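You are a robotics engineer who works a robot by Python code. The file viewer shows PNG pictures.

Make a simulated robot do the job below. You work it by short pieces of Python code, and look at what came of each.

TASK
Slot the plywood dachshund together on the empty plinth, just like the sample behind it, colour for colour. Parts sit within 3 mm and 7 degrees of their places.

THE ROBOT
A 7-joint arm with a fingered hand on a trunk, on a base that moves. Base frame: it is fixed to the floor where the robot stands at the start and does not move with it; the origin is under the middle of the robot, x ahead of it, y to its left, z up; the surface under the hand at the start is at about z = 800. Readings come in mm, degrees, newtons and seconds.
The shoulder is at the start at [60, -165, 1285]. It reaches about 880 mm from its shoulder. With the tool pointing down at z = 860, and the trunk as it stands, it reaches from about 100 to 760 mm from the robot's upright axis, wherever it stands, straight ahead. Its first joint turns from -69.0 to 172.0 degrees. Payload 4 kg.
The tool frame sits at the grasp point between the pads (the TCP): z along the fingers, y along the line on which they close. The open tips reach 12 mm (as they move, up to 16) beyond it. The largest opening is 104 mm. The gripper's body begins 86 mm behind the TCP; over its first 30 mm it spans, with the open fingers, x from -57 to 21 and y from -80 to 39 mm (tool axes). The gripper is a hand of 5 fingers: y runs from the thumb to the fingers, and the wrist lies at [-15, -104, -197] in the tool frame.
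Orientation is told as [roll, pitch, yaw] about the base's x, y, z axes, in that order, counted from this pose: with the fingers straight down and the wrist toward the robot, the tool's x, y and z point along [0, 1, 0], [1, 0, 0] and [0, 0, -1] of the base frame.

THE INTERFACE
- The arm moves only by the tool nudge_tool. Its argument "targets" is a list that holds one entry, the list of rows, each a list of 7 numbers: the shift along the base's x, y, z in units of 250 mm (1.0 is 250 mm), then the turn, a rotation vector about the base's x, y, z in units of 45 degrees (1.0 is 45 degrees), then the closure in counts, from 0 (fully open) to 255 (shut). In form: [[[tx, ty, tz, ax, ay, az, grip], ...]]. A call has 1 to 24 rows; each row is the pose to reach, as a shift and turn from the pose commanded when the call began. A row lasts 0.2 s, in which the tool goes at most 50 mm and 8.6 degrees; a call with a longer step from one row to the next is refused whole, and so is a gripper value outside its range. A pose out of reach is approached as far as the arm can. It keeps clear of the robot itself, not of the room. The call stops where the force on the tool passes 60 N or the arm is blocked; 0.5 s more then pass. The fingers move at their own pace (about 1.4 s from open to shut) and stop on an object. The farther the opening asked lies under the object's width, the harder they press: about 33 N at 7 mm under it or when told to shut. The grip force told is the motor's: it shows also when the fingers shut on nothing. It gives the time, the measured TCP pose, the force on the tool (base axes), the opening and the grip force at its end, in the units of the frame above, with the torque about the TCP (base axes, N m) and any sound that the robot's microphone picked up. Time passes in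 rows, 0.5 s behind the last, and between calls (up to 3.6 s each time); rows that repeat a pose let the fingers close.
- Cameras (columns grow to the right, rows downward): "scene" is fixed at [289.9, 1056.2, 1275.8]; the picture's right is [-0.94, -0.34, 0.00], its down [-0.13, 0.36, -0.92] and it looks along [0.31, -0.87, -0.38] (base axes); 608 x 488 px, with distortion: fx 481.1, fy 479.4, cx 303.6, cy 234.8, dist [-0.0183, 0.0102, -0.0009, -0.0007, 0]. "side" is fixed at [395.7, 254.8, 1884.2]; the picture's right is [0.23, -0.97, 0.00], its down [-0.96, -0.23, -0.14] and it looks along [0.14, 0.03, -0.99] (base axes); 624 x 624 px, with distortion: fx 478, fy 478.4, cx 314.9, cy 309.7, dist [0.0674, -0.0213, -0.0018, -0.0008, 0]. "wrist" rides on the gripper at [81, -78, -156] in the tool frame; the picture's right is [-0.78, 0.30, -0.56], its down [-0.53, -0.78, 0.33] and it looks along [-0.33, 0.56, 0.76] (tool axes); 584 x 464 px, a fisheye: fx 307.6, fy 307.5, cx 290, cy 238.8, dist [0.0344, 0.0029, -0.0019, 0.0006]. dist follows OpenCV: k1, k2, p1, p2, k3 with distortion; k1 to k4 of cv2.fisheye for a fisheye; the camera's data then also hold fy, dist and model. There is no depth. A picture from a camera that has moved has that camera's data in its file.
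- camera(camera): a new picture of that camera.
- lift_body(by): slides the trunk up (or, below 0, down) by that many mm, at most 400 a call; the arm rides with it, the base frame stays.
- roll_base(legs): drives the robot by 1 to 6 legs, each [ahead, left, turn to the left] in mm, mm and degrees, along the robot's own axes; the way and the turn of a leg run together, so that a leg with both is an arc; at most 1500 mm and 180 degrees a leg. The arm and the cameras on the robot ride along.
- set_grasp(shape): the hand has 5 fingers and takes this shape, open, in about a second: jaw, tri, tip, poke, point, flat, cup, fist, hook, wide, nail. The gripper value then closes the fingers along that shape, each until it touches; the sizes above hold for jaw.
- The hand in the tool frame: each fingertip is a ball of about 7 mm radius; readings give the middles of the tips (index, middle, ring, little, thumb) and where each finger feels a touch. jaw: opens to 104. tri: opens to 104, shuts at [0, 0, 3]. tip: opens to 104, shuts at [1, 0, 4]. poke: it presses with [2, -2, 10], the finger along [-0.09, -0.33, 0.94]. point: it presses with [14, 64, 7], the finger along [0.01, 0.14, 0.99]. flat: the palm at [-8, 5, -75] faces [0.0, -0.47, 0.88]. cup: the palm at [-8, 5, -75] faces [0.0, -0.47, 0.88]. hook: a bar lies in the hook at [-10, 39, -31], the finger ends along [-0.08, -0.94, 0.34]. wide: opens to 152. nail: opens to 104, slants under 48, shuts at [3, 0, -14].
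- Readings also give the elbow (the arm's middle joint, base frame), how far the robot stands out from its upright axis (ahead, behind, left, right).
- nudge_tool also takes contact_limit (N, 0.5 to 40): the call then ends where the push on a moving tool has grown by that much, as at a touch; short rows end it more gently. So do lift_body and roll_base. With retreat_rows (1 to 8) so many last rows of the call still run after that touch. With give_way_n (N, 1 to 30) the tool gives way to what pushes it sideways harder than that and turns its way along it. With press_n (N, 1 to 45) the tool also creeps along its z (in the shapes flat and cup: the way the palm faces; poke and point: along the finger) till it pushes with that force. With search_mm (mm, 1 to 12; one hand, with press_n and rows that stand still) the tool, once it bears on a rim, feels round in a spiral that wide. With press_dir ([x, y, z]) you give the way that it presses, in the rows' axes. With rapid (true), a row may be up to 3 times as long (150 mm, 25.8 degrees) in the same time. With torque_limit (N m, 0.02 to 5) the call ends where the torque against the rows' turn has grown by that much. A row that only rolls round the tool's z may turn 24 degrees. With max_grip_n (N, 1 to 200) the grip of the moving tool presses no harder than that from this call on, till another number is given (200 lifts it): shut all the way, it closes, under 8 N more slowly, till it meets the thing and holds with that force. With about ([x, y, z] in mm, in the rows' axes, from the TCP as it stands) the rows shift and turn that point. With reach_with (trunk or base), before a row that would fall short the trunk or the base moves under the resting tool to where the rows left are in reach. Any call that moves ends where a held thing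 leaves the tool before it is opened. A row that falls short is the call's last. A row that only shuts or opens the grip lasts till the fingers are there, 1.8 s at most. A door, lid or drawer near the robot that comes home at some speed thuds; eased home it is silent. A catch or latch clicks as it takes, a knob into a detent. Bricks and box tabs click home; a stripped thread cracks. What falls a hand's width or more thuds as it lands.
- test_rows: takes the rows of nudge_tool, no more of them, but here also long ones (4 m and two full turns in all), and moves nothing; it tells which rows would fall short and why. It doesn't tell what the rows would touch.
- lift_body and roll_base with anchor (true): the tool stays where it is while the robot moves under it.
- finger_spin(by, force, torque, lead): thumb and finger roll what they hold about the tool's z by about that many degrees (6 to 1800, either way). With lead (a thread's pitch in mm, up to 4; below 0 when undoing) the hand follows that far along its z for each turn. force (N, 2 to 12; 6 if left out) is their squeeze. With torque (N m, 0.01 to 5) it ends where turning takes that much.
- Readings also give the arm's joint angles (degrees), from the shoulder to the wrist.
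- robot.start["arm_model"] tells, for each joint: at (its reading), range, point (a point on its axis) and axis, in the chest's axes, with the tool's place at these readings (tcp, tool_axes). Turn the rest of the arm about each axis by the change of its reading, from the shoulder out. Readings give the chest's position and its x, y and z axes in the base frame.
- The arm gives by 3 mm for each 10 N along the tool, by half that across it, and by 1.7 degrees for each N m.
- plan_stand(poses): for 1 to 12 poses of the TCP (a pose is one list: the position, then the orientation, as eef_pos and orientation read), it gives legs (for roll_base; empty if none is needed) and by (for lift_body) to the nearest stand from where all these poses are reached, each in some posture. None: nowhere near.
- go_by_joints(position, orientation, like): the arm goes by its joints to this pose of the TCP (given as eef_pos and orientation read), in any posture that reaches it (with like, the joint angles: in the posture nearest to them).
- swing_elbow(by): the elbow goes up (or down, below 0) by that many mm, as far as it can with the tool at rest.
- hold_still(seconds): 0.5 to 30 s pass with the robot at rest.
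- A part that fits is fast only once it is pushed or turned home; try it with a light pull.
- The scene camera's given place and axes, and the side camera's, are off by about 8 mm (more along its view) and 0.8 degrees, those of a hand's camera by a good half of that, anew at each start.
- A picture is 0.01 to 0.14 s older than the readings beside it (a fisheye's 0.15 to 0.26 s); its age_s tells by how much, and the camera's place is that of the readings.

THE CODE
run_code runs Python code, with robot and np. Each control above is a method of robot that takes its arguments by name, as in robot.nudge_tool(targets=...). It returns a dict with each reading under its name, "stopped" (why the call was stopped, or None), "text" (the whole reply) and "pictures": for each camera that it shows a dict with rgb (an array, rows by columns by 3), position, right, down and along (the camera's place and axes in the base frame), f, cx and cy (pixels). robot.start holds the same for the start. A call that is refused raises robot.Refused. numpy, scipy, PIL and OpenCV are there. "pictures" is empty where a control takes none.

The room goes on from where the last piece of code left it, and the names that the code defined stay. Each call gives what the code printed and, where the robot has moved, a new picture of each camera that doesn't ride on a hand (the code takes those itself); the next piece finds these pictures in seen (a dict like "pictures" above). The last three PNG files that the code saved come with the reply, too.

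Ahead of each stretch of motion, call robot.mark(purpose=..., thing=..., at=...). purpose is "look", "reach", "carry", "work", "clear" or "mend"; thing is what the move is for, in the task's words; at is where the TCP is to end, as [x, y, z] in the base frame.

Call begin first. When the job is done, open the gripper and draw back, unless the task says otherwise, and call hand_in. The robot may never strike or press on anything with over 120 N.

Request:
begin()

```text
The code runs in /workdir/runs/start0.
clock: 0.0
eef_pos: [499.9, -66.8, 1064.5]
orientation: [0.1, 0.0, 0.1]
force: [-0.3, 0.6, 0.1]
ft_torque: [-0.02, 0.0, -0.02]
width: 103.7
grasp_force: 0.0
shape: jaw
fingertips: [[6.5, 58.7, 3.4], [-10.9, 59.1, 4.2], [-27.8, 58.9, 0.3], [-43.0, 56.7, -18.3], [-0.7, -58.6, 2.2]]
joint angles: [31.6, 9.6, -23.1, 124.4, 7.3, -115.4, 27.2]
elbow: [253.7, -212.8, 1009.0]
trunk travel left (down, up): [-780.0, 130.0]
robot x, y, heading: [-0.4, 1.5, -0.0]
stands out: [575.0, 240.0, 240.0, 280.0]
chest position: [1.7, -2.5, 1284.9]
chest axes: [[1.0, 0.0, -0.0022], [0.0, 1.0, 0.0015], [0.0022, -0.0015, 1.0]]
at 0 s; pictures: scene, side
```

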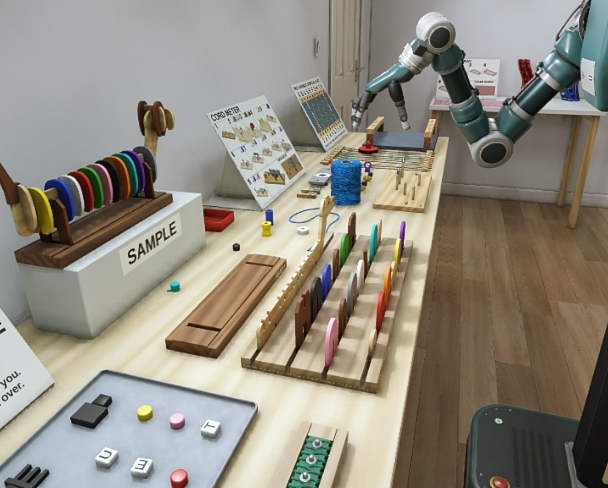

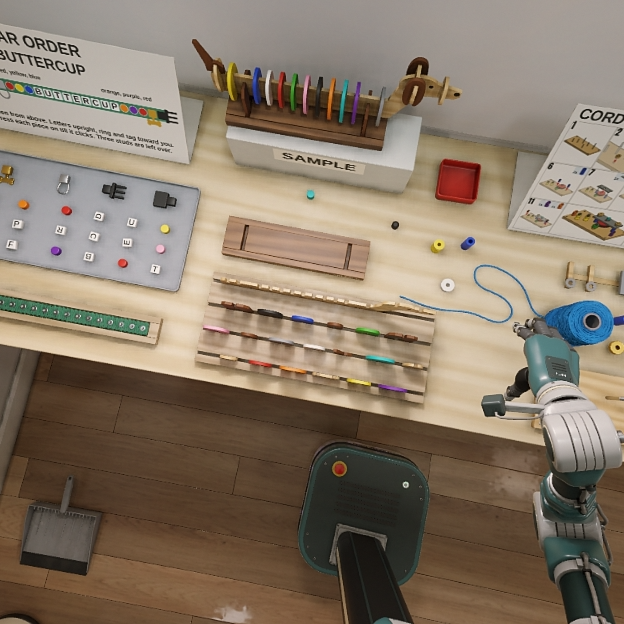

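```python
from PIL import Image
import cv2, os
print(robot.start.keys())
print(robot.start['arm_model'])
P=robot.start['pictures']
for k,v in P.items():
    print(k,{a:b for a,b in v.items() if a!='rgb'})
def crop(im,box,s,name):
    x0,y0,x1,y1=box
    c=cv2.resize(im[y0:y1,x0:x1],None,fx=s,fy=s,interpolation=cv2.INTER_CUBIC)
    Image.fromarray(c).save(name)
crop(P['side']['rgb'],(180,20,480,200),5,'a.png')
crop(P['side']['rgb'],(180,200,460,420),5,'b.png')
crop(P['scene']['rgb'],(0,80,220,300),5,'c.png')
```

```text
dict_keys(['stopped', 'text', 'clock', 'eef_pos', 'orientation', 'force', 'ft_torque', 'width', 'grasp_force', 'shape', 'fingertips', 'joint angles', 'elbow', 'trunk travel left (down, up)', 'robot x, y, heading', 'stands out', 'chest position', 'chest axes', 'pictures', 'arm_model'])
{'at': [31.57, 9.61, -23.08, 124.4, 7.3, -115.36, 27.19], 'range': [[-66.0, 170.0], [-23.0, 147.0], [-147.0, 147.0], [2.0, 144.0], [-164.0, 164.0], [-115.0, 115.0], [-172.0, 172.0]], 'point': [[57.2, -93.0, 0.2], [57.2, -163.0, 0.3], [110.0, -180.2, -85.3], [249.6, -212.5, -276.3], [306.5, -168.4, -200.7], [389.5, -78.2, -21.0], [422.8, -78.3, -64.8]], 'axis': [[0.0, -1.0, 0.0015], [-0.8509, -0.0008, -0.5254], [0.518, -0.1682, -0.8387], [0.2529, -0.9065, 0.3381], [0.3816, 0.4145, 0.8262], [0.3638, -0.889, 0.278], [0.6044, -0.0018, -0.7967]], 'slides': [False, False, False, False, False, False, False], 'tcp': [494.6, -63.7, -217.9], 'tool_axes': [[0.0002, 1.0, -0.0021], [1.0, -0.0002, 0.0032], [0.0032, -0.0021, -1.0]]}
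scene {'position': array([ 289.9, 1056.2, 1275.8]), 'right': array([-0.9415, -0.3371,  0.    ]), 'down': array([-0.1289,  0.3602, -0.9239]), 'along': array([ 0.3114, -0.8699, -0.3825]), 'f': 481.1, 'cx': 303.6, 'cy': 234.8, 'fy': 479.4, 'dist': array([-0.0183,  0.0102, -0.0009, -0.0007,  0.    ]), 'model': 'radial', 'age_s': 0.059}
wrist {'position': array([ 422.1,   15.5, 1220.6]), 'right': array([ 0.2961, -0.7769,  0.5556]), 'down': array([-0.7772, -0.5341, -0.3327]), 'along': array([ 0.5552, -0.3332, -0.762 ]), 'f': 307.6, 'cx': 290.0, 'cy': 238.8, 'fy': 307.5, 'dist': array([ 0.0344,  0.0029, -0.0019,  0.0006]), 'model': 'fisheye', 'age_s': 0.229}
side {'position': array([ 395.7,  254.8, 1884.2]), 'right': array([ 0.2313, -0.9729,  0.    ]), 'down': array([-0.9627, -0.2289, -0.1444]), 'along': array([ 0.1405,  0.0334, -0.9895]), 'f': 478.0, 'cx': 314.9, 'cy': 309.7, 'fy': 478.4, 'dist': array([ 0.0674, -0.0213, -0.0018, -0.0008,  0.    ]), 'model': 'radial', 'age_s': 0.119}
at 0 s; pictures: a.png, b.png, c.png
```

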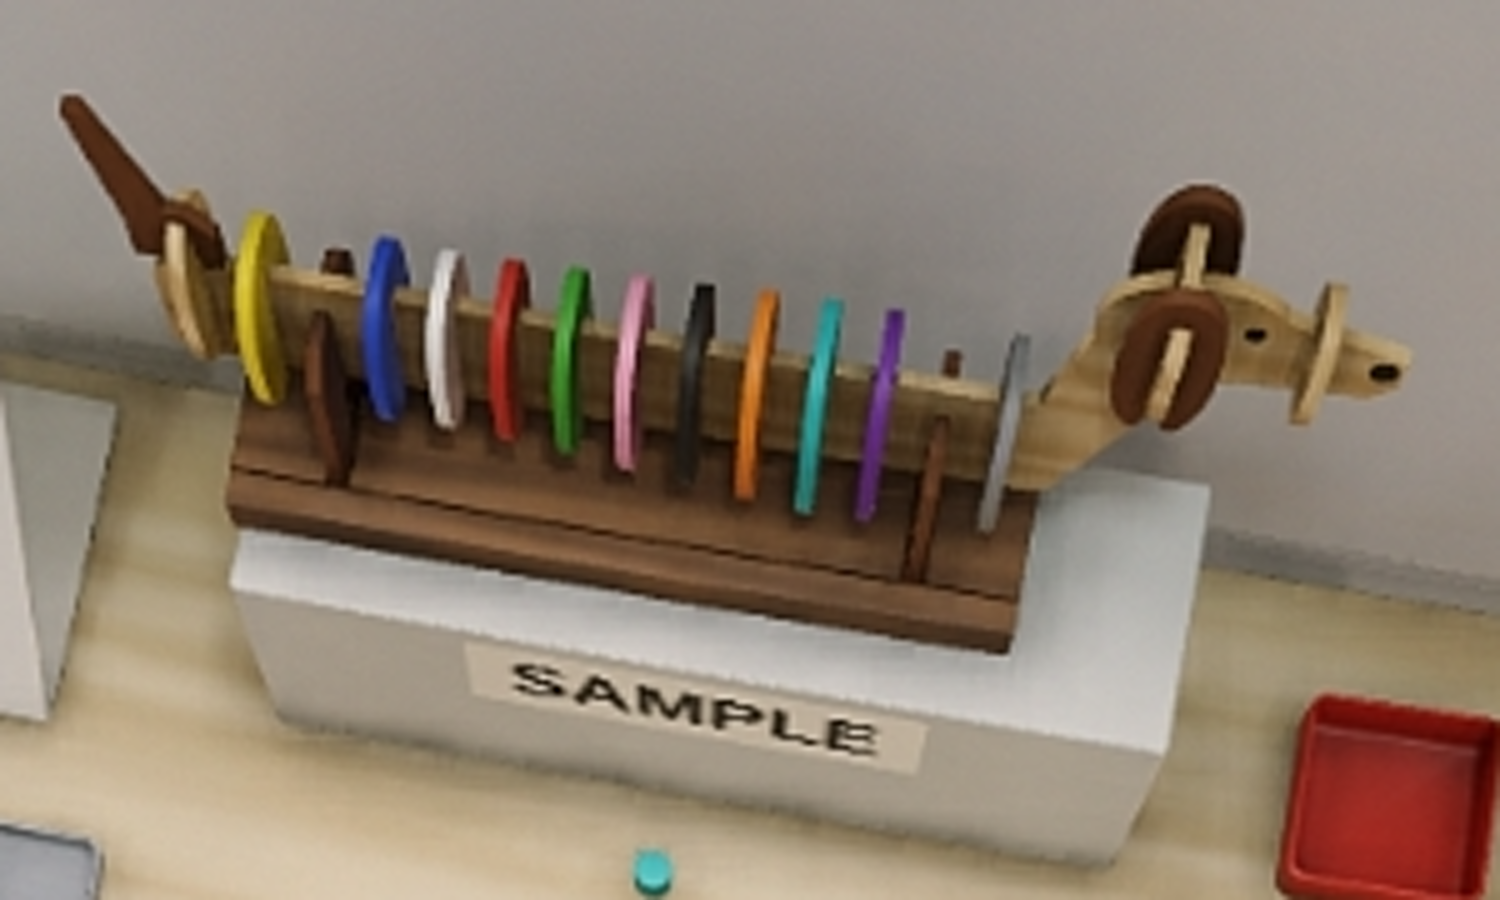

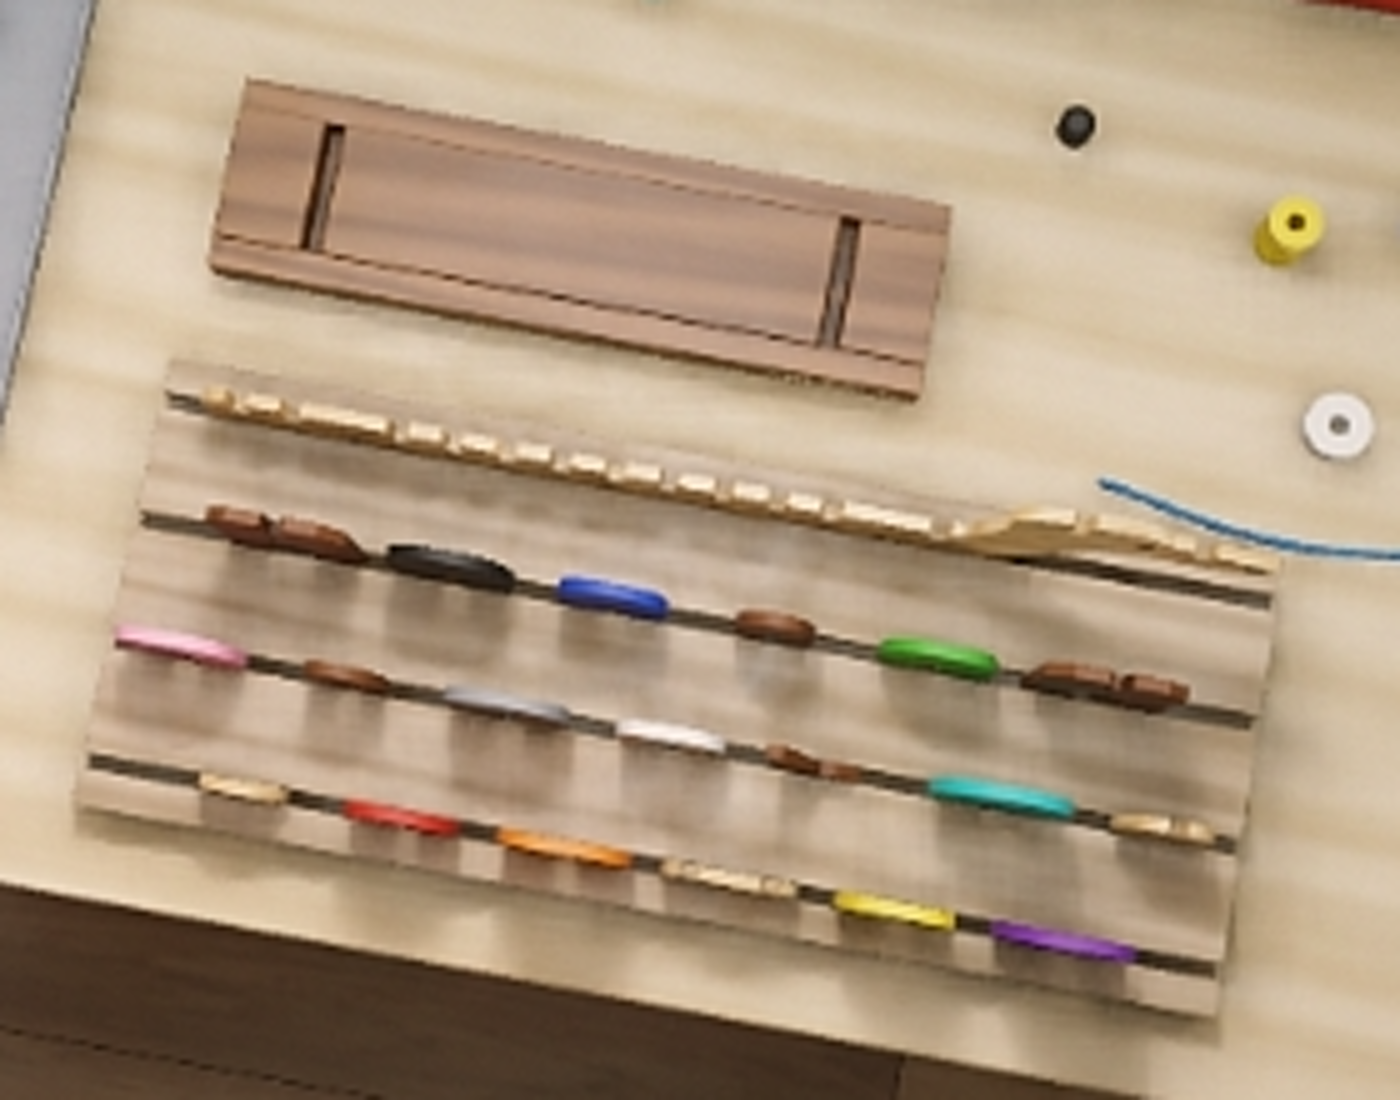

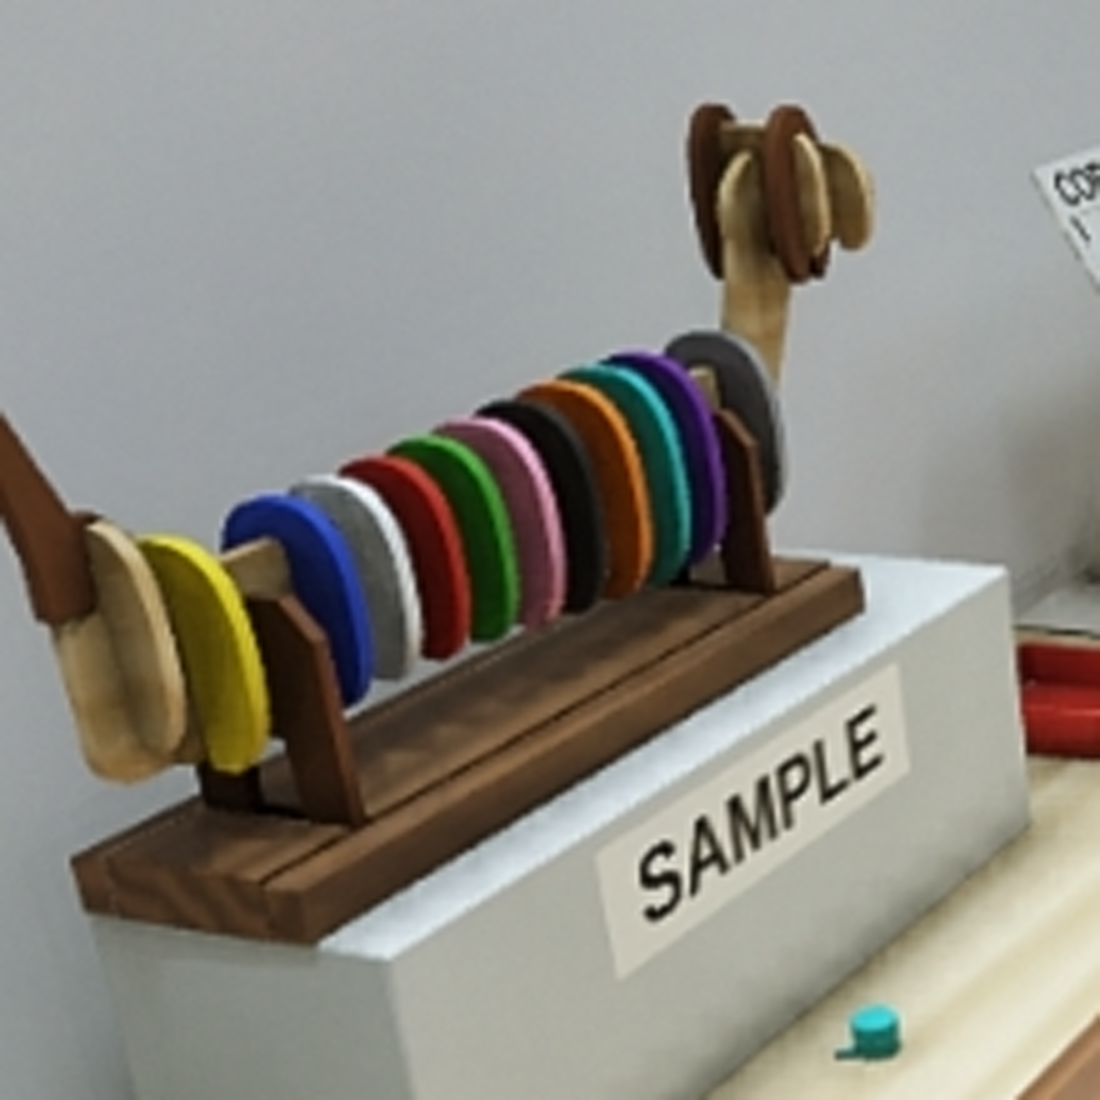

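```python
crop(P['scene']['rgb'],(230,180,430,400),6,'a.png')
crop(P['scene']['rgb'],(150,230,310,370),7,'b.png')
Image.fromarray(cv2.resize(P['wrist']['rgb'],None,fx=2,fy=2,interpolation=cv2.INTER_CUBIC)).save('c.png')
import time
print([m for m in dir(robot) if not m.startswith('_')])
```

```text
['Refused', 'start']
at 0 s; pictures: a.png, b.png, c.png
```

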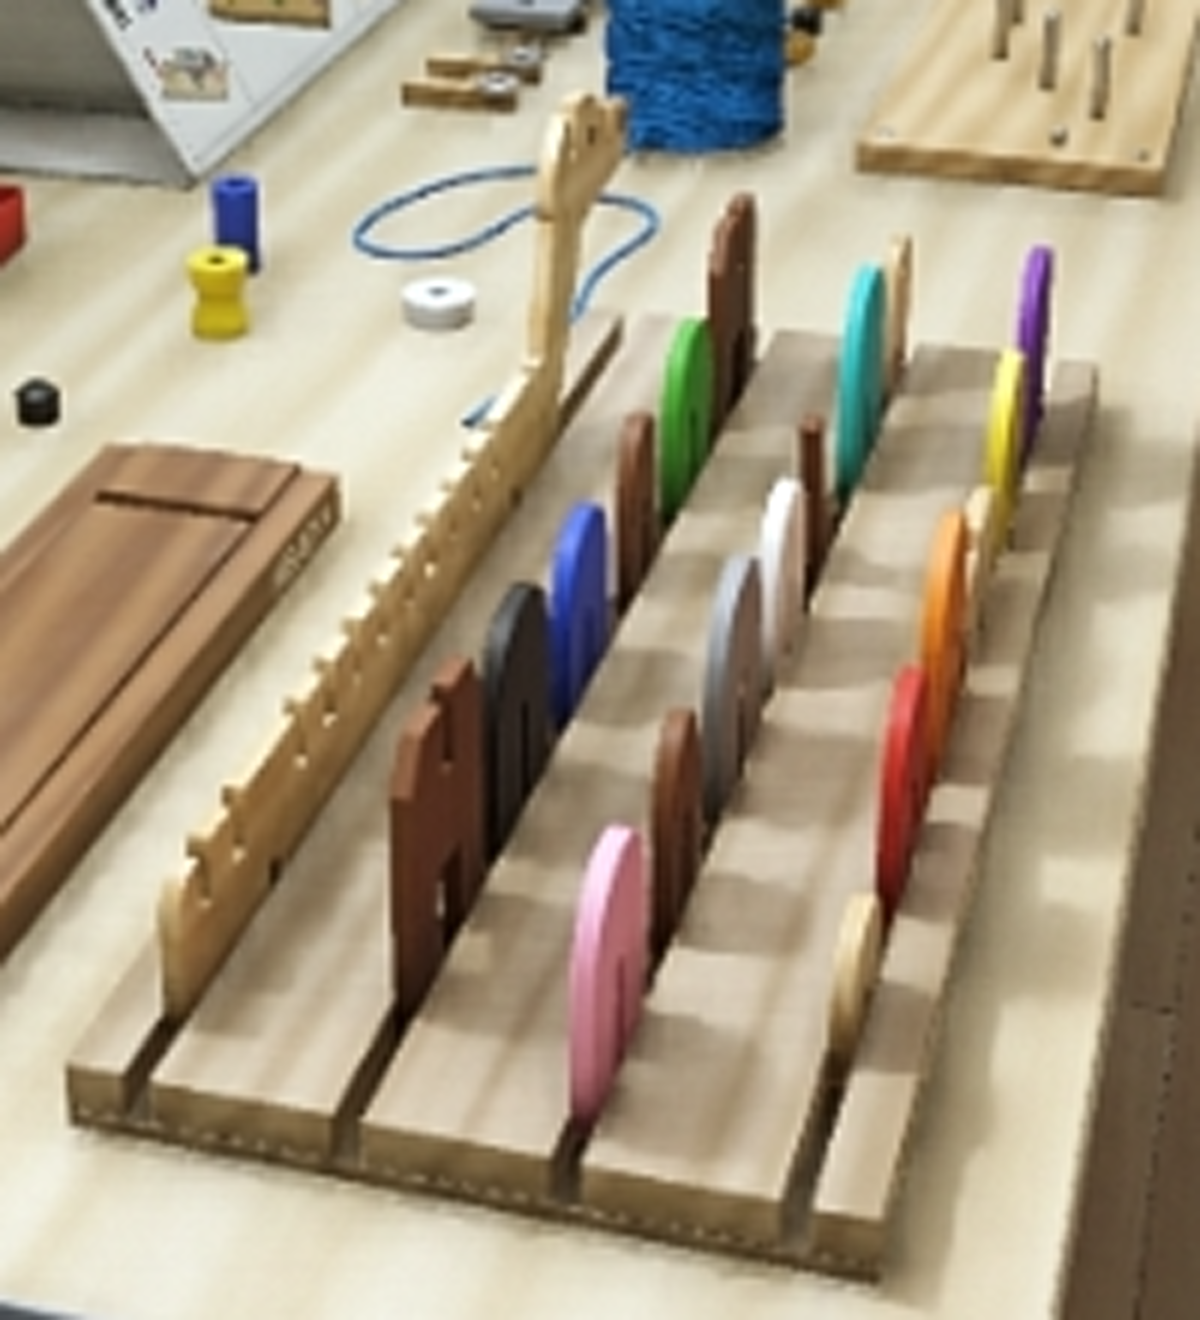

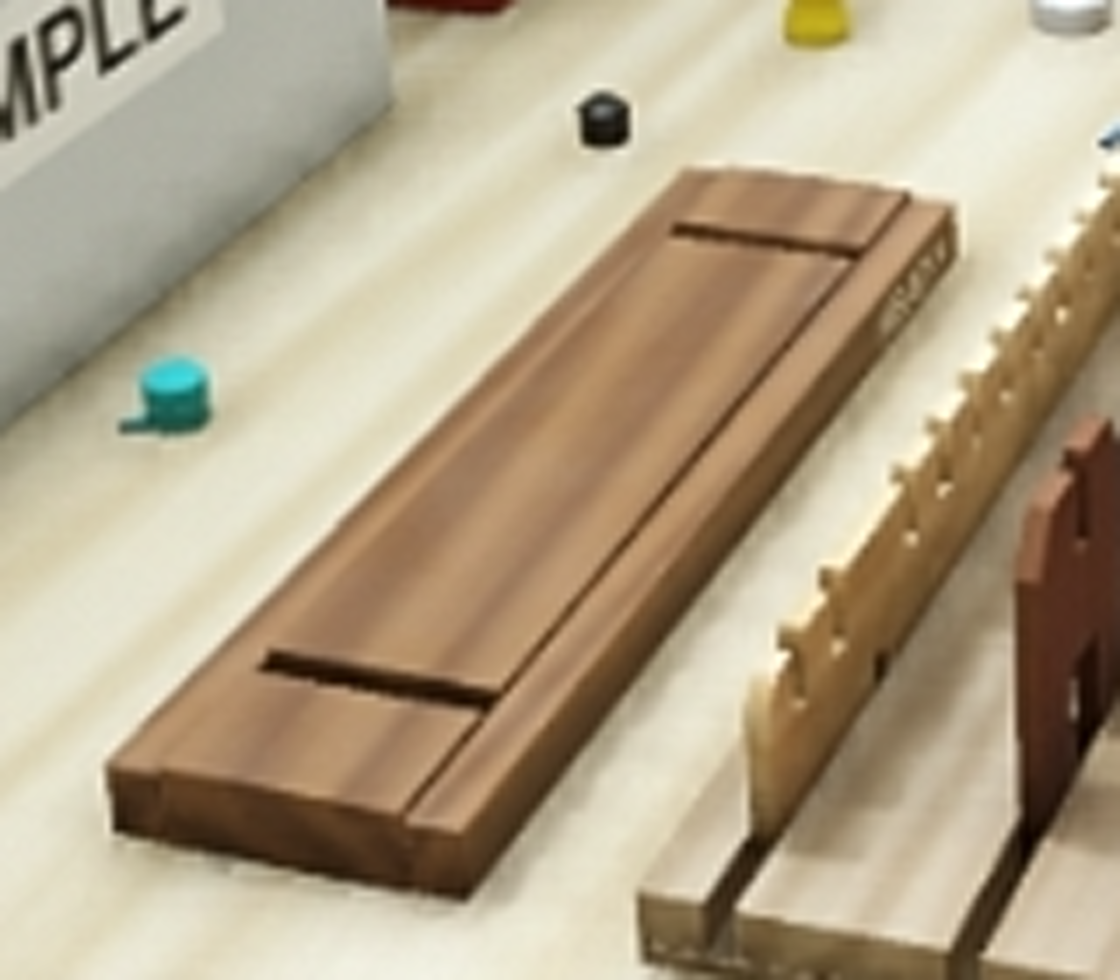

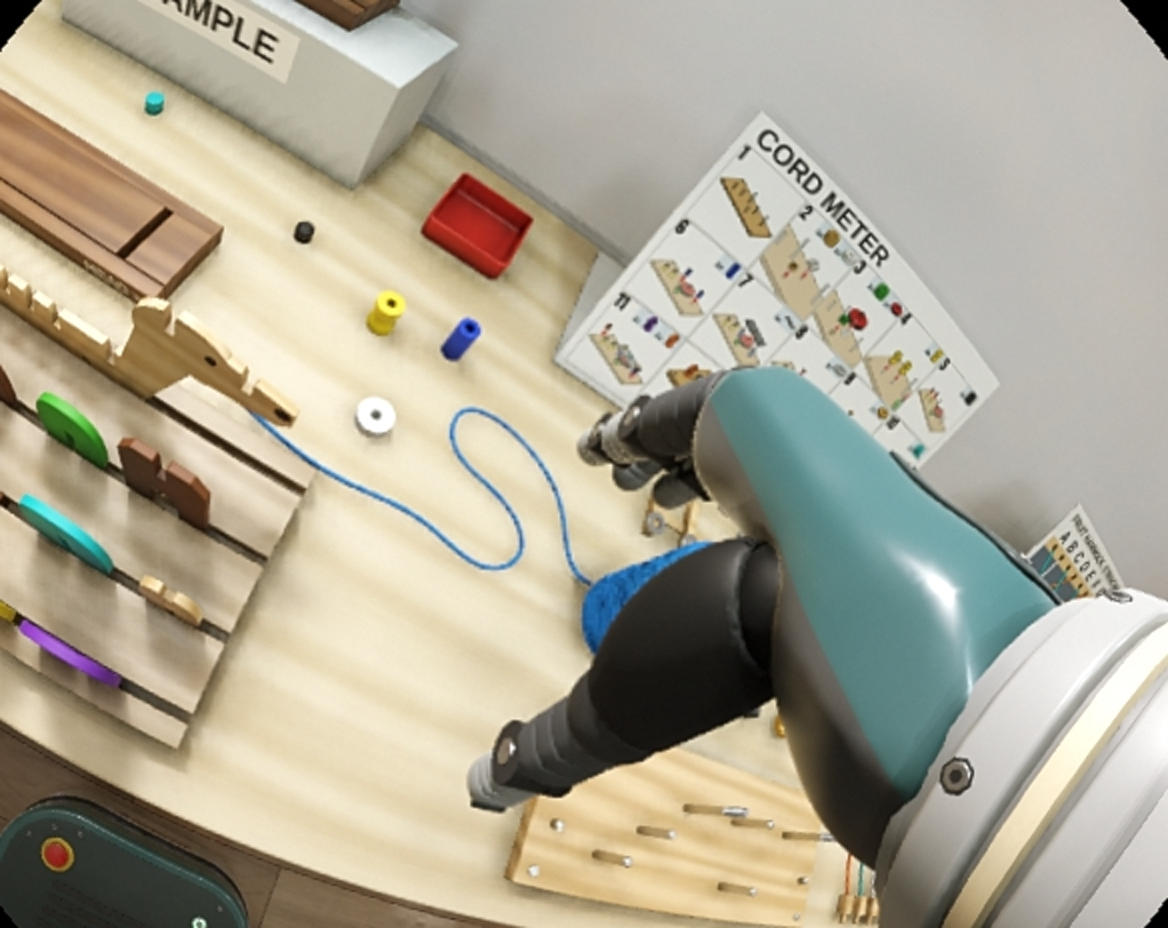

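```python
lib = r'''
import numpy as np, cv2
from PIL import Image
from scipy.spatial.transform import Rotation as Rot
from scipy.optimize import least_squares
def camR(c): 
    M=np.array([c['right'],c['down'],c['along']],float)
    u,s,vt=np.linalg.svd(M); return u@vt
def proj(c,X):
    X=np.atleast_2d(np.array(X,float)); p=(X-c['position'])@camR(c).T
    d=c['dist']
    if c['model']=='fisheye':
        r=np.hypot(p[:,0],p[:,1]); th=np.arctan2(r,p[:,2])
        td=th*(1+d[0]*th**2+d[1]*th**4+d[2]*th**6+d[3]*th**8)
        x=p[:,0]/np.maximum(r,1e-9)*td; y=p[:,1]/np.maximum(r,1e-9)*td
    else:
        a=p[:,0]/p[:,2]; b=p[:,1]/p[:,2]; r2=a*a+b*b
        k=1+d[0]*r2+d[1]*r2**2+d[4]*r2**3
        x=a*k+2*d[2]*a*b+d[3]*(r2+2*a*a); y=b*k+d[2]*(r2+2*b*b)+2*d[3]*a*b
    return np.stack([c['f']*x+c['cx'],c['fy']*y+c['cy']],1)
def ray(c,uv):
    uv=np.atleast_2d(np.array(uv,float)); d=c['dist']
    x=(uv[:,0]-c['cx'])/c['f']; y=(uv[:,1]-c['cy'])/c['fy']
    if c['model']=='fisheye':
        td=np.hypot(x,y); th=td.copy()
        for i in range(20): th=td/(1+d[0]*th**2+d[1]*th**4+d[2]*th**6+d[3]*th**8)
        s=np.sin(th)/np.maximum(td,1e-9); v=np.stack([x*s,y*s,np.cos(th)],1)
    else:
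        a=x.copy(); b=y.copy()
        for i in range(20):
            r2=a*a+b*b; k=1+d[0]*r2+d[1]*r2**2+d[4]*r2**3
            a,b=(x-2*d[2]*a*b-d[3]*(r2+2*a*a))/k,(y-d[2]*(r2+2*b*b)-2*d[3]*a*b)/k
        v=np.stack([a,b,np.ones_like(a)],1); v/=np.linalg.norm(v,axis=1)[:,None]
    return v@camR(c)
def onplane(c,uv,p0,n):
    v=ray(c,uv); n=np.array(n,float); t=((np.array(p0,float)-c['position'])@n)/(v@n)
    return c['position']+v*t[:,None]
def onz(c,uv,z): return onplane(c,uv,[0,0,z],[0,0,1])
def tri(obs):
    A=np.zeros((3,3)); b=np.zeros(3)
    for c,uv in obs:
        v=ray(c,uv)[0]; M=np.eye(3)-np.outer(v,v); A+=M; b+=M@c['position']
    X=np.linalg.solve(A,b)
    return X,[float(np.linalg.norm(proj(c,X)[0]-uv)) for c,uv in obs]
def crop(im,box,s,name):
    x0,y0,x1,y1=box
    c=cv2.resize(im[y0:y1,x0:x1],None,fx=s,fy=s,interpolation=cv2.INTER_CUBIC)
    Image.fromarray(c).save(name)
def unc(p,box,s): return np.array([(p[0]+.5)/s-.5+box[0],(p[1]+.5)/s-.5+box[1]])
R0=np.array([[0,1,0],[1,0,0],[0,0,-1.]]).T
def oriR(o): return Rot.from_euler('xyz',o,degrees=True).as_matrix()@R0
def Rori(R): return Rot.from_matrix(R@R0.T).as_euler('xyz',degrees=True)
'''
open('lib.py','w').write(lib); exec(lib)
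np.set_printoptions(precision=2,suppress=True,linewidth=150)
S,C,W=P['side'],P['scene'],P['wrist']
sb=lambda x,y:unc((x,y),(180,200),5); sa=lambda x,y:unc((x,y),(180,20),5)
ca=lambda x,y:unc((x,y),(230,180),6); cb=lambda x,y:unc((x,y),(150,230),7); cc=lambda x,y:unc((x,y),(0,80),5)
w=lambda x,y:unc((x,y),(0,0),2)
pts={'plinth FL(far,left)':[(S,sb(247,78)),(C,cb(107,768))],
'plinth NL':[(S,sb(209,258)),(C,cb(464,830))],
'plinth FR':[(S,sb(952,207)),(C,cb(684,172)),(W,w(223,229))],
'plinth NR':[(S,sb(920,392)),(C,cb(952,204))],
'slotL far':[(S,sb(336,126)),(C,cb(267,660))],
'slotL near':[(S,sb(312,250)),(C,cb(495,700))],
'slotR far':[(S,sb(851,217)),(C,cb(673,228)),(W,w(169,211))],
'slotR near':[(S,sb(828,348)),(C,cb(862,252)),(W,w(123,256))],
'rack FL':[(S,sb(172,358)),(C,ca(67,1068))],
'rack NL':[(S,sb(75,803)),(C,ca(884,1220))],
'rack NR':[(S,sb(1217,1016)),(C,ca(1097,364)),(W,w(178,748))],
'white bead':[(S,sb(1339,425)),(C,ca(437,291)),(W,w(376,414))],
'yellow bead':[(S,sb(1296,221)),(C,ca(217,259)),(W,w(391,301))],
'purple top':[(S,sb(1063,938)),(C,ca(1040,247))],
'pink top':[(S,sb(178,640)),(C,ca(620,826))],
'legA top':[(S,sb(265,520)),(C,ca(440,690))],
'head top':[(S,sb(1082,518)),(C,ca(590,95)),(W,w(172,305))],
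's plinth NL':[(S,sa(228,492)),(C,cc(303,893))],
's plinth NR':[(S,sa(1015,622)),(C,cc(860,568))],
's yellow top':[(S,sa(262,215)),(C,cc(165,537))],
's grey top':[(S,sa(1020,338)),(C,cc(710,333))],
's ear near top':[(S,sa(1185,298)),(C,cc(787,105))],
's ear far top':[(S,sa(1200,190)),(C,cc(712,105))],
}
for k,o in pts.items():
    X,e=tri(o); print(k,X,np.round(e,1))
```

```text
plinth FL(far,left) [710.76 530.51 832.94] [0.  0.1]
plinth NL [624.06 525.13 834.03] [0.6 0.9]
plinth FR [722.82 201.76 829.76] [2.5 3.2 7.1]
plinth NR [637.71 200.71 838.94] [0.4 0.4]
slotL far [697.38 484.9  836.74] [0.  0.1]
slotL near [639.07 481.12 836.42] [0.1 0.1]
slotR far [706.03 244.93 832.78] [2.9 3.2 7.4]
slotR near [646.67 240.85 834.02] [2.4 2.7 6.1]
rack FL [577.59 530.59 831.69] [0. 0.]
rack NL [375.29 519.47 832.35] [0.4 0.6]
rack NR [397.29  18.01 842.59] [2.3 0.4 3.5]
white bead [662.86  13.68 830.39] [2.7 2.3 7.4]
yellow bead [744.61  53.82 847.27] [2.7 2.6 7. ]
purple top [414.01 101.34 918.41] [1.5 1.4]
pink top [451.4  479.66 898.85] [0.1 0.1]
legA top [506.57 454.8  912.66] [0.1 0.2]
head top [568.74 129.95 961.48] [4.4 2.1 8.7]
s plinth NL [867.74 554.76 960.95] [0.6 0.8]
s plinth NR [884.95 230.18 967.26] [0.7 0.6]
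s yellow top [ 918.87  533.92 1064.89] [1.8 2.1]
s grey top [ 931.67  253.09 1070.85] [2.6 2.2]
s ear near top [ 908.78  206.72 1153.93] [1.6 1.2]
s ear far top [ 945.19  209.21 1153.42] [0.6 0.5]
at 0 s; pictures: none, as the robot has not moved
```

```python
AM=robot.start['arm_model']
q0=np.array(AM['at']); JP=np.array(AM['point']); JA=np.array(AM['axis']); JA/=np.linalg.norm(JA,axis=1)[:,None]
JR=np.array(AM['range']); T0=np.array(AM['tcp']); TA=np.array(AM['tool_axes']).T
def fk(q):
    R=np.eye(3); t=np.zeros(3); pts=[]
    for i in range(7):
        pts.append(R@JP[i]+t)
        Ri=Rot.from_rotvec(JA[i]*np.radians(q[i]-q0[i])).as_matrix()
        t=R@(JP[i]-Ri@JP[i])+t; R=R@Ri
    return R@T0+t,R@TA,np.array(pts)
mid=JR.mean(1); half=(JR[:,1]-JR[:,0])/2
def ik(p,R,qi):
    def f(q):
        a,b,_=fk(q)
        return np.r_[(a-p),300*Rot.from_matrix(b@R.T).as_rotvec(),3*((q-mid)/half)**3]
    s=least_squares(f,np.clip(qi,JR[:,0]+1,JR[:,1]-1),bounds=(JR[:,0],JR[:,1]),max_nfev=60)
    return s.x,np.linalg.norm(s.fun[:6])
poses=[([405,470,880],2.4),([415,90,900],2.4),([510,455,900],2.4),([520,100,900],2.4),([670,520,930],92),([677,230,930],92),([680,130,1020],92),([670,520,930],-88),([677,230,930],-88),([680,190,1040],2.4),([670,570,960],2.4)]
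for bx,by,bz in [(60,330,1285),(60,330,1400),(60,430,1400),(100,400,1350)]:
    print('stand',bx,by,bz)
    for p,yaw in poses:
        q,e=ik(np.array(p)-[bx,by,bz],oriR([0,0,yaw]),np.array([40,30,-20,90,0,-60,20.]))
        print('  ',p,yaw,np.round(q),round(e,1),'elbow',np.round(fk(q)[2][3]+[bx,by,bz]))
print(robot.plan_stand(poses=[list(p)+[0,0,y] for p,y in poses])['text'])
crop(P['scene']['rgb'],(330,0,608,180),5,'a.png')
```

```text
stand 60 330 1285
   [405, 470, 880] 2.4 [  4.  -3. -58. 113. -28. -94.  48.] 0.0 elbow [150. 199. 948.]
   [415, 90, 900] 2.4 [  9.  82. -51. 136.  14. -52.  75.] 0.0 elbow [ 140. -168. 1226.]
   [510, 455, 900] 2.4 [ 46.  11. -78. 104.  11. -94.  78.] 0.1 elbow [ 362.  121. 1053.]
   [520, 100, 900] 2.4 [ 21.  65. -46. 120.  29. -58.  54.] 0.0 elbow [ 186. -136. 1147.]
   [670, 520, 930] 92 [ 69.  -7. -71.  34.  93. -63. -62.] 0.1 elbow [ 432.  229. 1171.]
   [677, 230, 930] 92 [ 62.  28. -62.  56.  98. -76. -75.] 0.0 elbow [ 394.   20. 1152.]
   [680, 130, 1020] 92 [ 73.  39. -67.  56. 108. -85. -79.] 0.0 elbow [ 383.  -32. 1211.]
   [670, 520, 930] -88 [  74.  -23.  -90.   31.   54. -103.  141.] 60.6 elbow [ 410.  318. 1200.]
   [677, 230, 930] -88 [  44.  -11.  -15.   61.  -36. -113.   93.] 0.0 elbow [ 362.  234. 1058.]
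   [680, 190, 1040] 2.4 [ 65.  44. -64.  98.  46. -75.  48.] 0.0 elbow [ 355.  -55. 1185.]
   [670, 570, 960] 2.4 [ 72. -13. -86.  55.  36. -72.  72.] 0.0 elbow [ 429.  262. 1186.]
stand 60 330 1400
   [405, 470, 880] 2.4 [  7.   4. -65.  97. -25. -79.  65.] 0.0 elbow [ 168.  159. 1064.]
   [415, 90, 900] 2.4 [ -3.  67. -48. 118.   0. -45.  72.] 0.0 elbow [ 124. -139. 1251.]
   [510, 455, 900] 2.4 [ 28.   8. -71.  89.  -5. -78.  70.] 0.0 elbow [ 284.  139. 1105.]
   [520, 100, 900] 2.4 [ 10.  53. -43. 105.  17. -48.  50.] 0.0 elbow [ 168.  -98. 1193.]
   [670, 520, 930] 92 [ 62. -18. -61.   7.  90. -56. -84.] 16.1 elbow [ 402.  291. 1262.]
   [677, 230, 930] 92 [ 55.  18. -54.  35.  91. -72. -91.] 0.0 elbow [ 392.   79. 1220.]
   [680, 130, 1020] 92 [ 61.  32. -59.  45. 100. -81. -90.] 0.0 elbow [ 383.    1. 1267.]
   [670, 520, 930] -88 [ 63. -23. -90.  26.  45. -92. 142.] 83.6 elbow [ 389.  318. 1260.]
   [677, 230, 930] -88 [ 56.   4. -69.  43.  24. -98. 126.] 0.1 elbow [ 402.  162. 1214.]
   [680, 190, 1040] 2.4 [ 47.  38. -55.  92.  33. -67.  44.] 0.0 elbow [ 328.  -31. 1220.]
   [670, 570, 960] 2.4 [ 59. -19. -84.  37.  24. -59.  70.] 0.1 elbow [ 388.  297. 1241.]
stand 60 430 1400
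   [405, 470, 880] 2.4 [ -1.  17. -54. 109. -22. -73.  57.] 0.0 elbow [ 121.  185. 1070.]
   [415, 90, 900] 2.4 [  0.  80. -54. 110.  -2. -27.  84.] 0.0 elbow [ 130.  -65. 1324.]
   [510, 455, 900] 2.4 [ 18.  20. -58. 101.  -5. -73.  60.] 0.0 elbow [ 231.  167. 1095.]
   [520, 100, 900] 2.4 [ 12.  66. -47.  98.  29. -32.  47.] 0.0 elbow [ 162.  -37. 1254.]
   [670, 520, 930] 92 [ 58.  -1. -63.  28.  90. -62. -80.] 0.1 elbow [ 411.  293. 1229.]
   [677, 230, 930] 92 [  57.   21.  -48.   23.   90.  -79. -105.] 0.1 elbow [ 396.  160. 1236.]
   [680, 130, 1020] 92 [  66.   31.  -54.   22.   97.  -89. -108.] 0.1 elbow [ 396.  108. 1287.]
   [670, 520, 930] -88 [ 63. -23. -90.  15.  44. -91. 134.] 31.3 elbow [ 389.  418. 1261.]
   [677, 230, 930] -88 [ 39.   3. -21.  52. -21. -97. 100.] 0.0 elbow [ 348.  258. 1150.]
   [680, 190, 1040] 2.4 [ 39.  45. -41.  90.  39. -63.  29.] 0.0 elbow [ 286.   36. 1215.]
   [670, 570, 960] 2.4 [ 55.   1. -80.  63.  21. -65.  69.] 0.0 elbow [ 400.  282. 1211.]
stand 100 400 1350
   [405, 470, 880] 2.4 [ -9.  10. -54. 118. -30. -81.  50.] 0.0 elbow [ 119.  195. 1015.]
   [415, 90, 900] 2.4 [  3.  89. -62. 125.  -9. -35.  95.] 0.0 elbow [ 168. -103. 1326.]
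   [510, 455, 900] 2.4 [ 12.  13. -54. 111. -12. -84.  53.] 0.0 elbow [ 236.  174. 1025.]
   [520, 100, 900] 2.4 [  9.  74. -48. 114.  22. -39.  61.] 0.0 elbow [ 188.  -86. 1248.]
   [670, 520, 930] 92 [ 58.   8. -70.  55.  86. -61. -58.] 0.0 elbow [ 448.  210. 1175.]
   [677, 230, 930] 92 [ 52.  36. -58.  59.  98. -74. -83.] 0.0 elbow [ 389.   51. 1185.]
   [680, 130, 1020] 92 [ 63.  47. -63.  58. 108. -83. -88.] 0.0 elbow [ 380.    2. 1246.]
   [670, 520, 930] -88 [  66.  -23.  -90.   25.   48. -101.  140.] 11.0 elbow [ 435.  388. 1225.]
   [677, 230, 930] -88 [  31.   -7.   -8.   72.  -40. -106.   88.] 0.0 elbow [ 348.  279. 1071.]
   [680, 190, 1040] 2.4 [ 48.  53. -54. 104.  43. -67.  43.] 0.0 elbow [ 325.  -27. 1214.]
   [670, 570, 960] 2.4 [ 61.   1. -84.  74.  25. -76.  76.] 0.0 elbow [ 455.  251. 1186.]
legs: [[225.0, 450.0, 0.0]]
by: 0.0
at 0 s; pictures: scene, side, a.png
```

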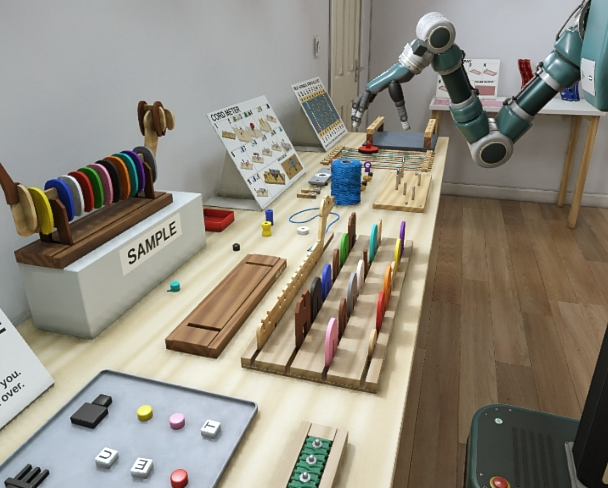

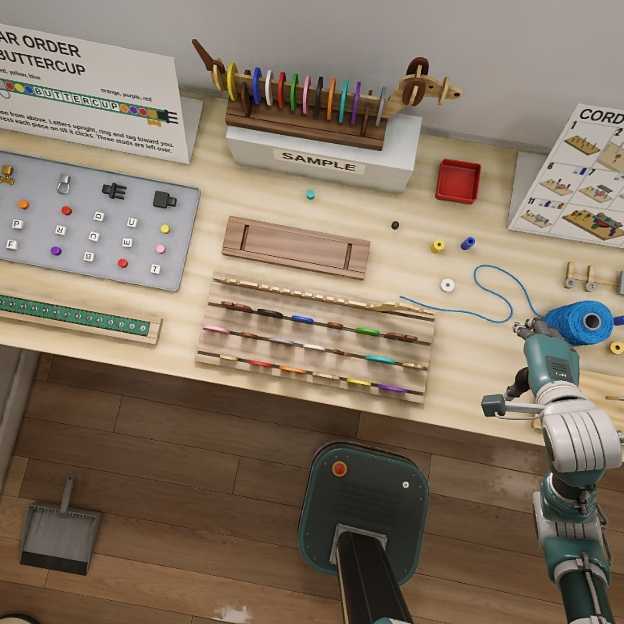

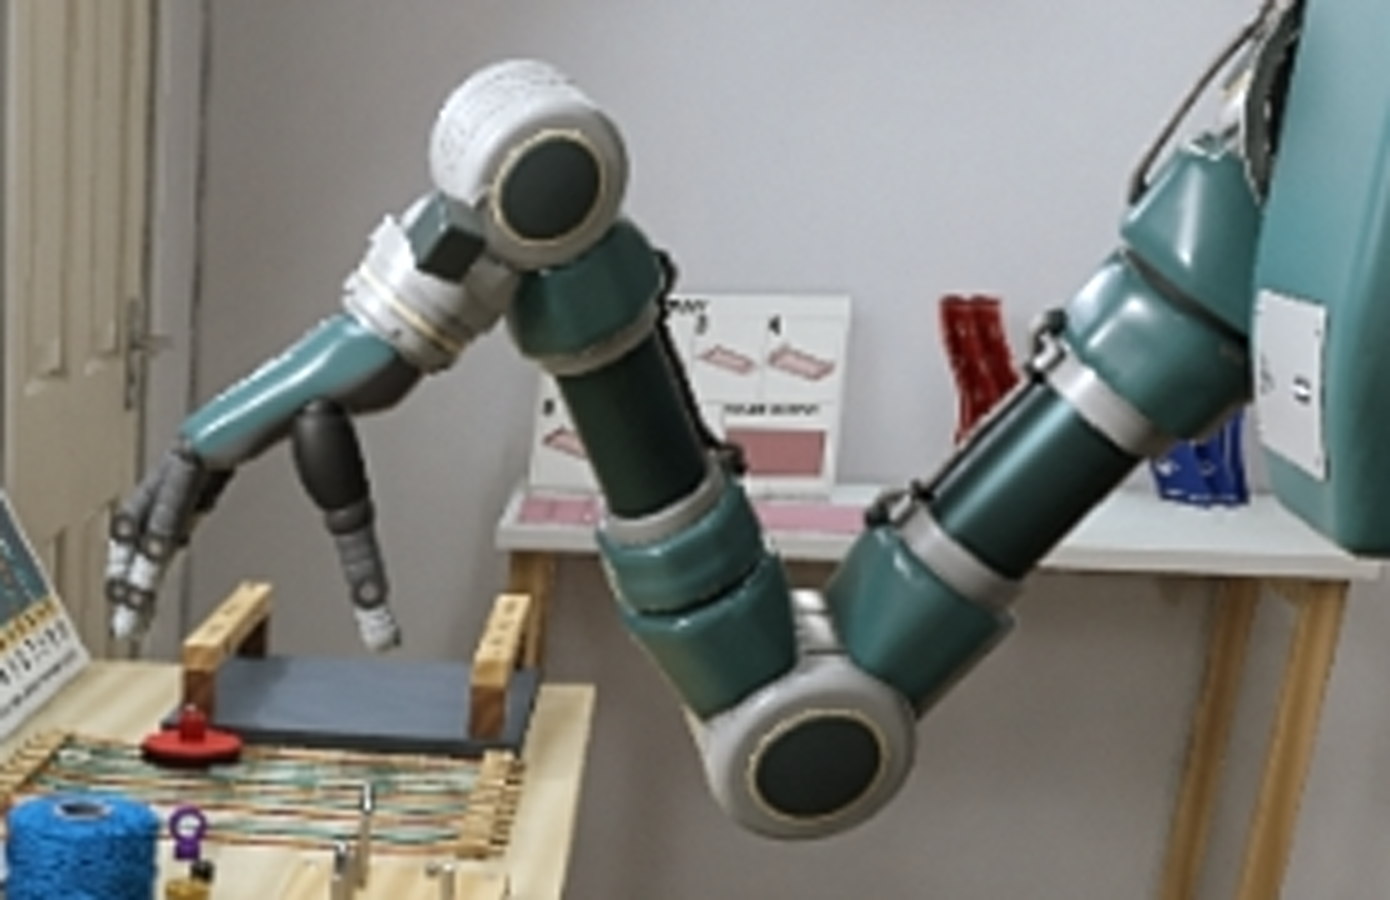

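```python
import pickle
VIEWS=[]
def snap(tag,cam='wrist'):
    r=robot.camera(camera=cam); c=r['pictures'][cam]
    v=dict(c); v['tag']=tag; v['cam']=cam
    st=r if 'eef_pos' in r else LAST
    for k in ['eef_pos','orientation','fingertips','width','joint angles','chest position']:
        v[k]=np.array(st[k]) if k in st else None
    VIEWS.append(v); pickle.dump(VIEWS,open('views.pkl','wb')); return v
def big(v,name,s=2): Image.fromarray(cv2.resize(v['rgb'],None,fx=s,fy=s,interpolation=cv2.INTER_CUBIC)).save(name)
v=dict(W); v.update(tag='start',cam='wrist'); 
for k in ['eef_pos','orientation','fingertips','width','joint angles','chest position']: v[k]=np.array(robot.start[k])
VIEWS.append(v)
robot.mark(purpose='reach',thing='rear leg in the rack',at=[580,353,1130])
LAST=robot.lift_body(by=65); print(LAST['text'])
LAST=robot.roll_base(legs=[[80,420,0]]); print(LAST['text'])
r=robot.camera(camera='wrist'); print(r['text'], r.keys())
v=snap('stand'); big(v,'a.png',2.5)
```

```text
clock: 1.4
eef_pos: [499.5, -66.1, 1128.5]
orientation: [0.1, 0.1, 0.1]
force: [-0.7, -0.2, -0.2]
ft_torque: [-0.01, 0.01, 0.01]
width: 103.7
grasp_force: 0.1
shape: jaw
fingertips: [[6.5, 58.7, 3.4], [-10.9, 59.1, 4.2], [-27.8, 58.9, 0.3], [-43.0, 56.7, -18.3], [-0.7, -58.6, 2.2]]
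joint angles: [31.8, 9.6, -23.0, 124.5, 7.5, -115.7, 27.3]
elbow: [252.0, -214.2, 1072.0]
trunk travel left (down, up): [-845.0, 65.0]
robot x, y, heading: [-0.4, 1.5, -0.0]
stands out: [575.0, 240.0, 240.0, 280.0]
chest position: [2.6, -2.2, 1348.2]
chest axes: [[1.0, 0.0, -0.0022], [0.0, 1.0, 0.0016], [0.0022, -0.0016, 1.0]]
clock: 4.2
eef_pos: [578.7, 350.6, 1129.7]
orientation: [0.2, 0.0, 0.1]
force: [0.1, -0.1, -0.4]
ft_torque: [0.01, 0.04, 0.0]
width: 103.7
grasp_force: 0.1
shape: jaw
fingertips: [[6.5, 58.7, 3.4], [-10.9, 59.1, 4.2], [-27.8, 58.9, 0.3], [-43.0, 56.7, -18.3], [-0.7, -58.6, 2.2]]
joint angles: [31.8, 9.6, -22.9, 124.5, 7.5, -115.7, 27.2]
elbow: [334.4, 203.9, 1069.3]
trunk travel left (down, up): [-843.0, 67.0]
robot x, y, heading: [82.4, 415.1, 0.1]
stands out: [575.0, 240.0, 240.0, 281.0]
chest position: [83.2, 413.2, 1348.5]
chest axes: [[1.0, 0.0013, -0.0021], [-0.0013, 1.0, 0.0024], [0.0021, -0.0024, 1.0]]
taken dict_keys(['stopped', 'text', 'taken', 'pictures'])
at 4 s; pictures: scene, side, a.png
```

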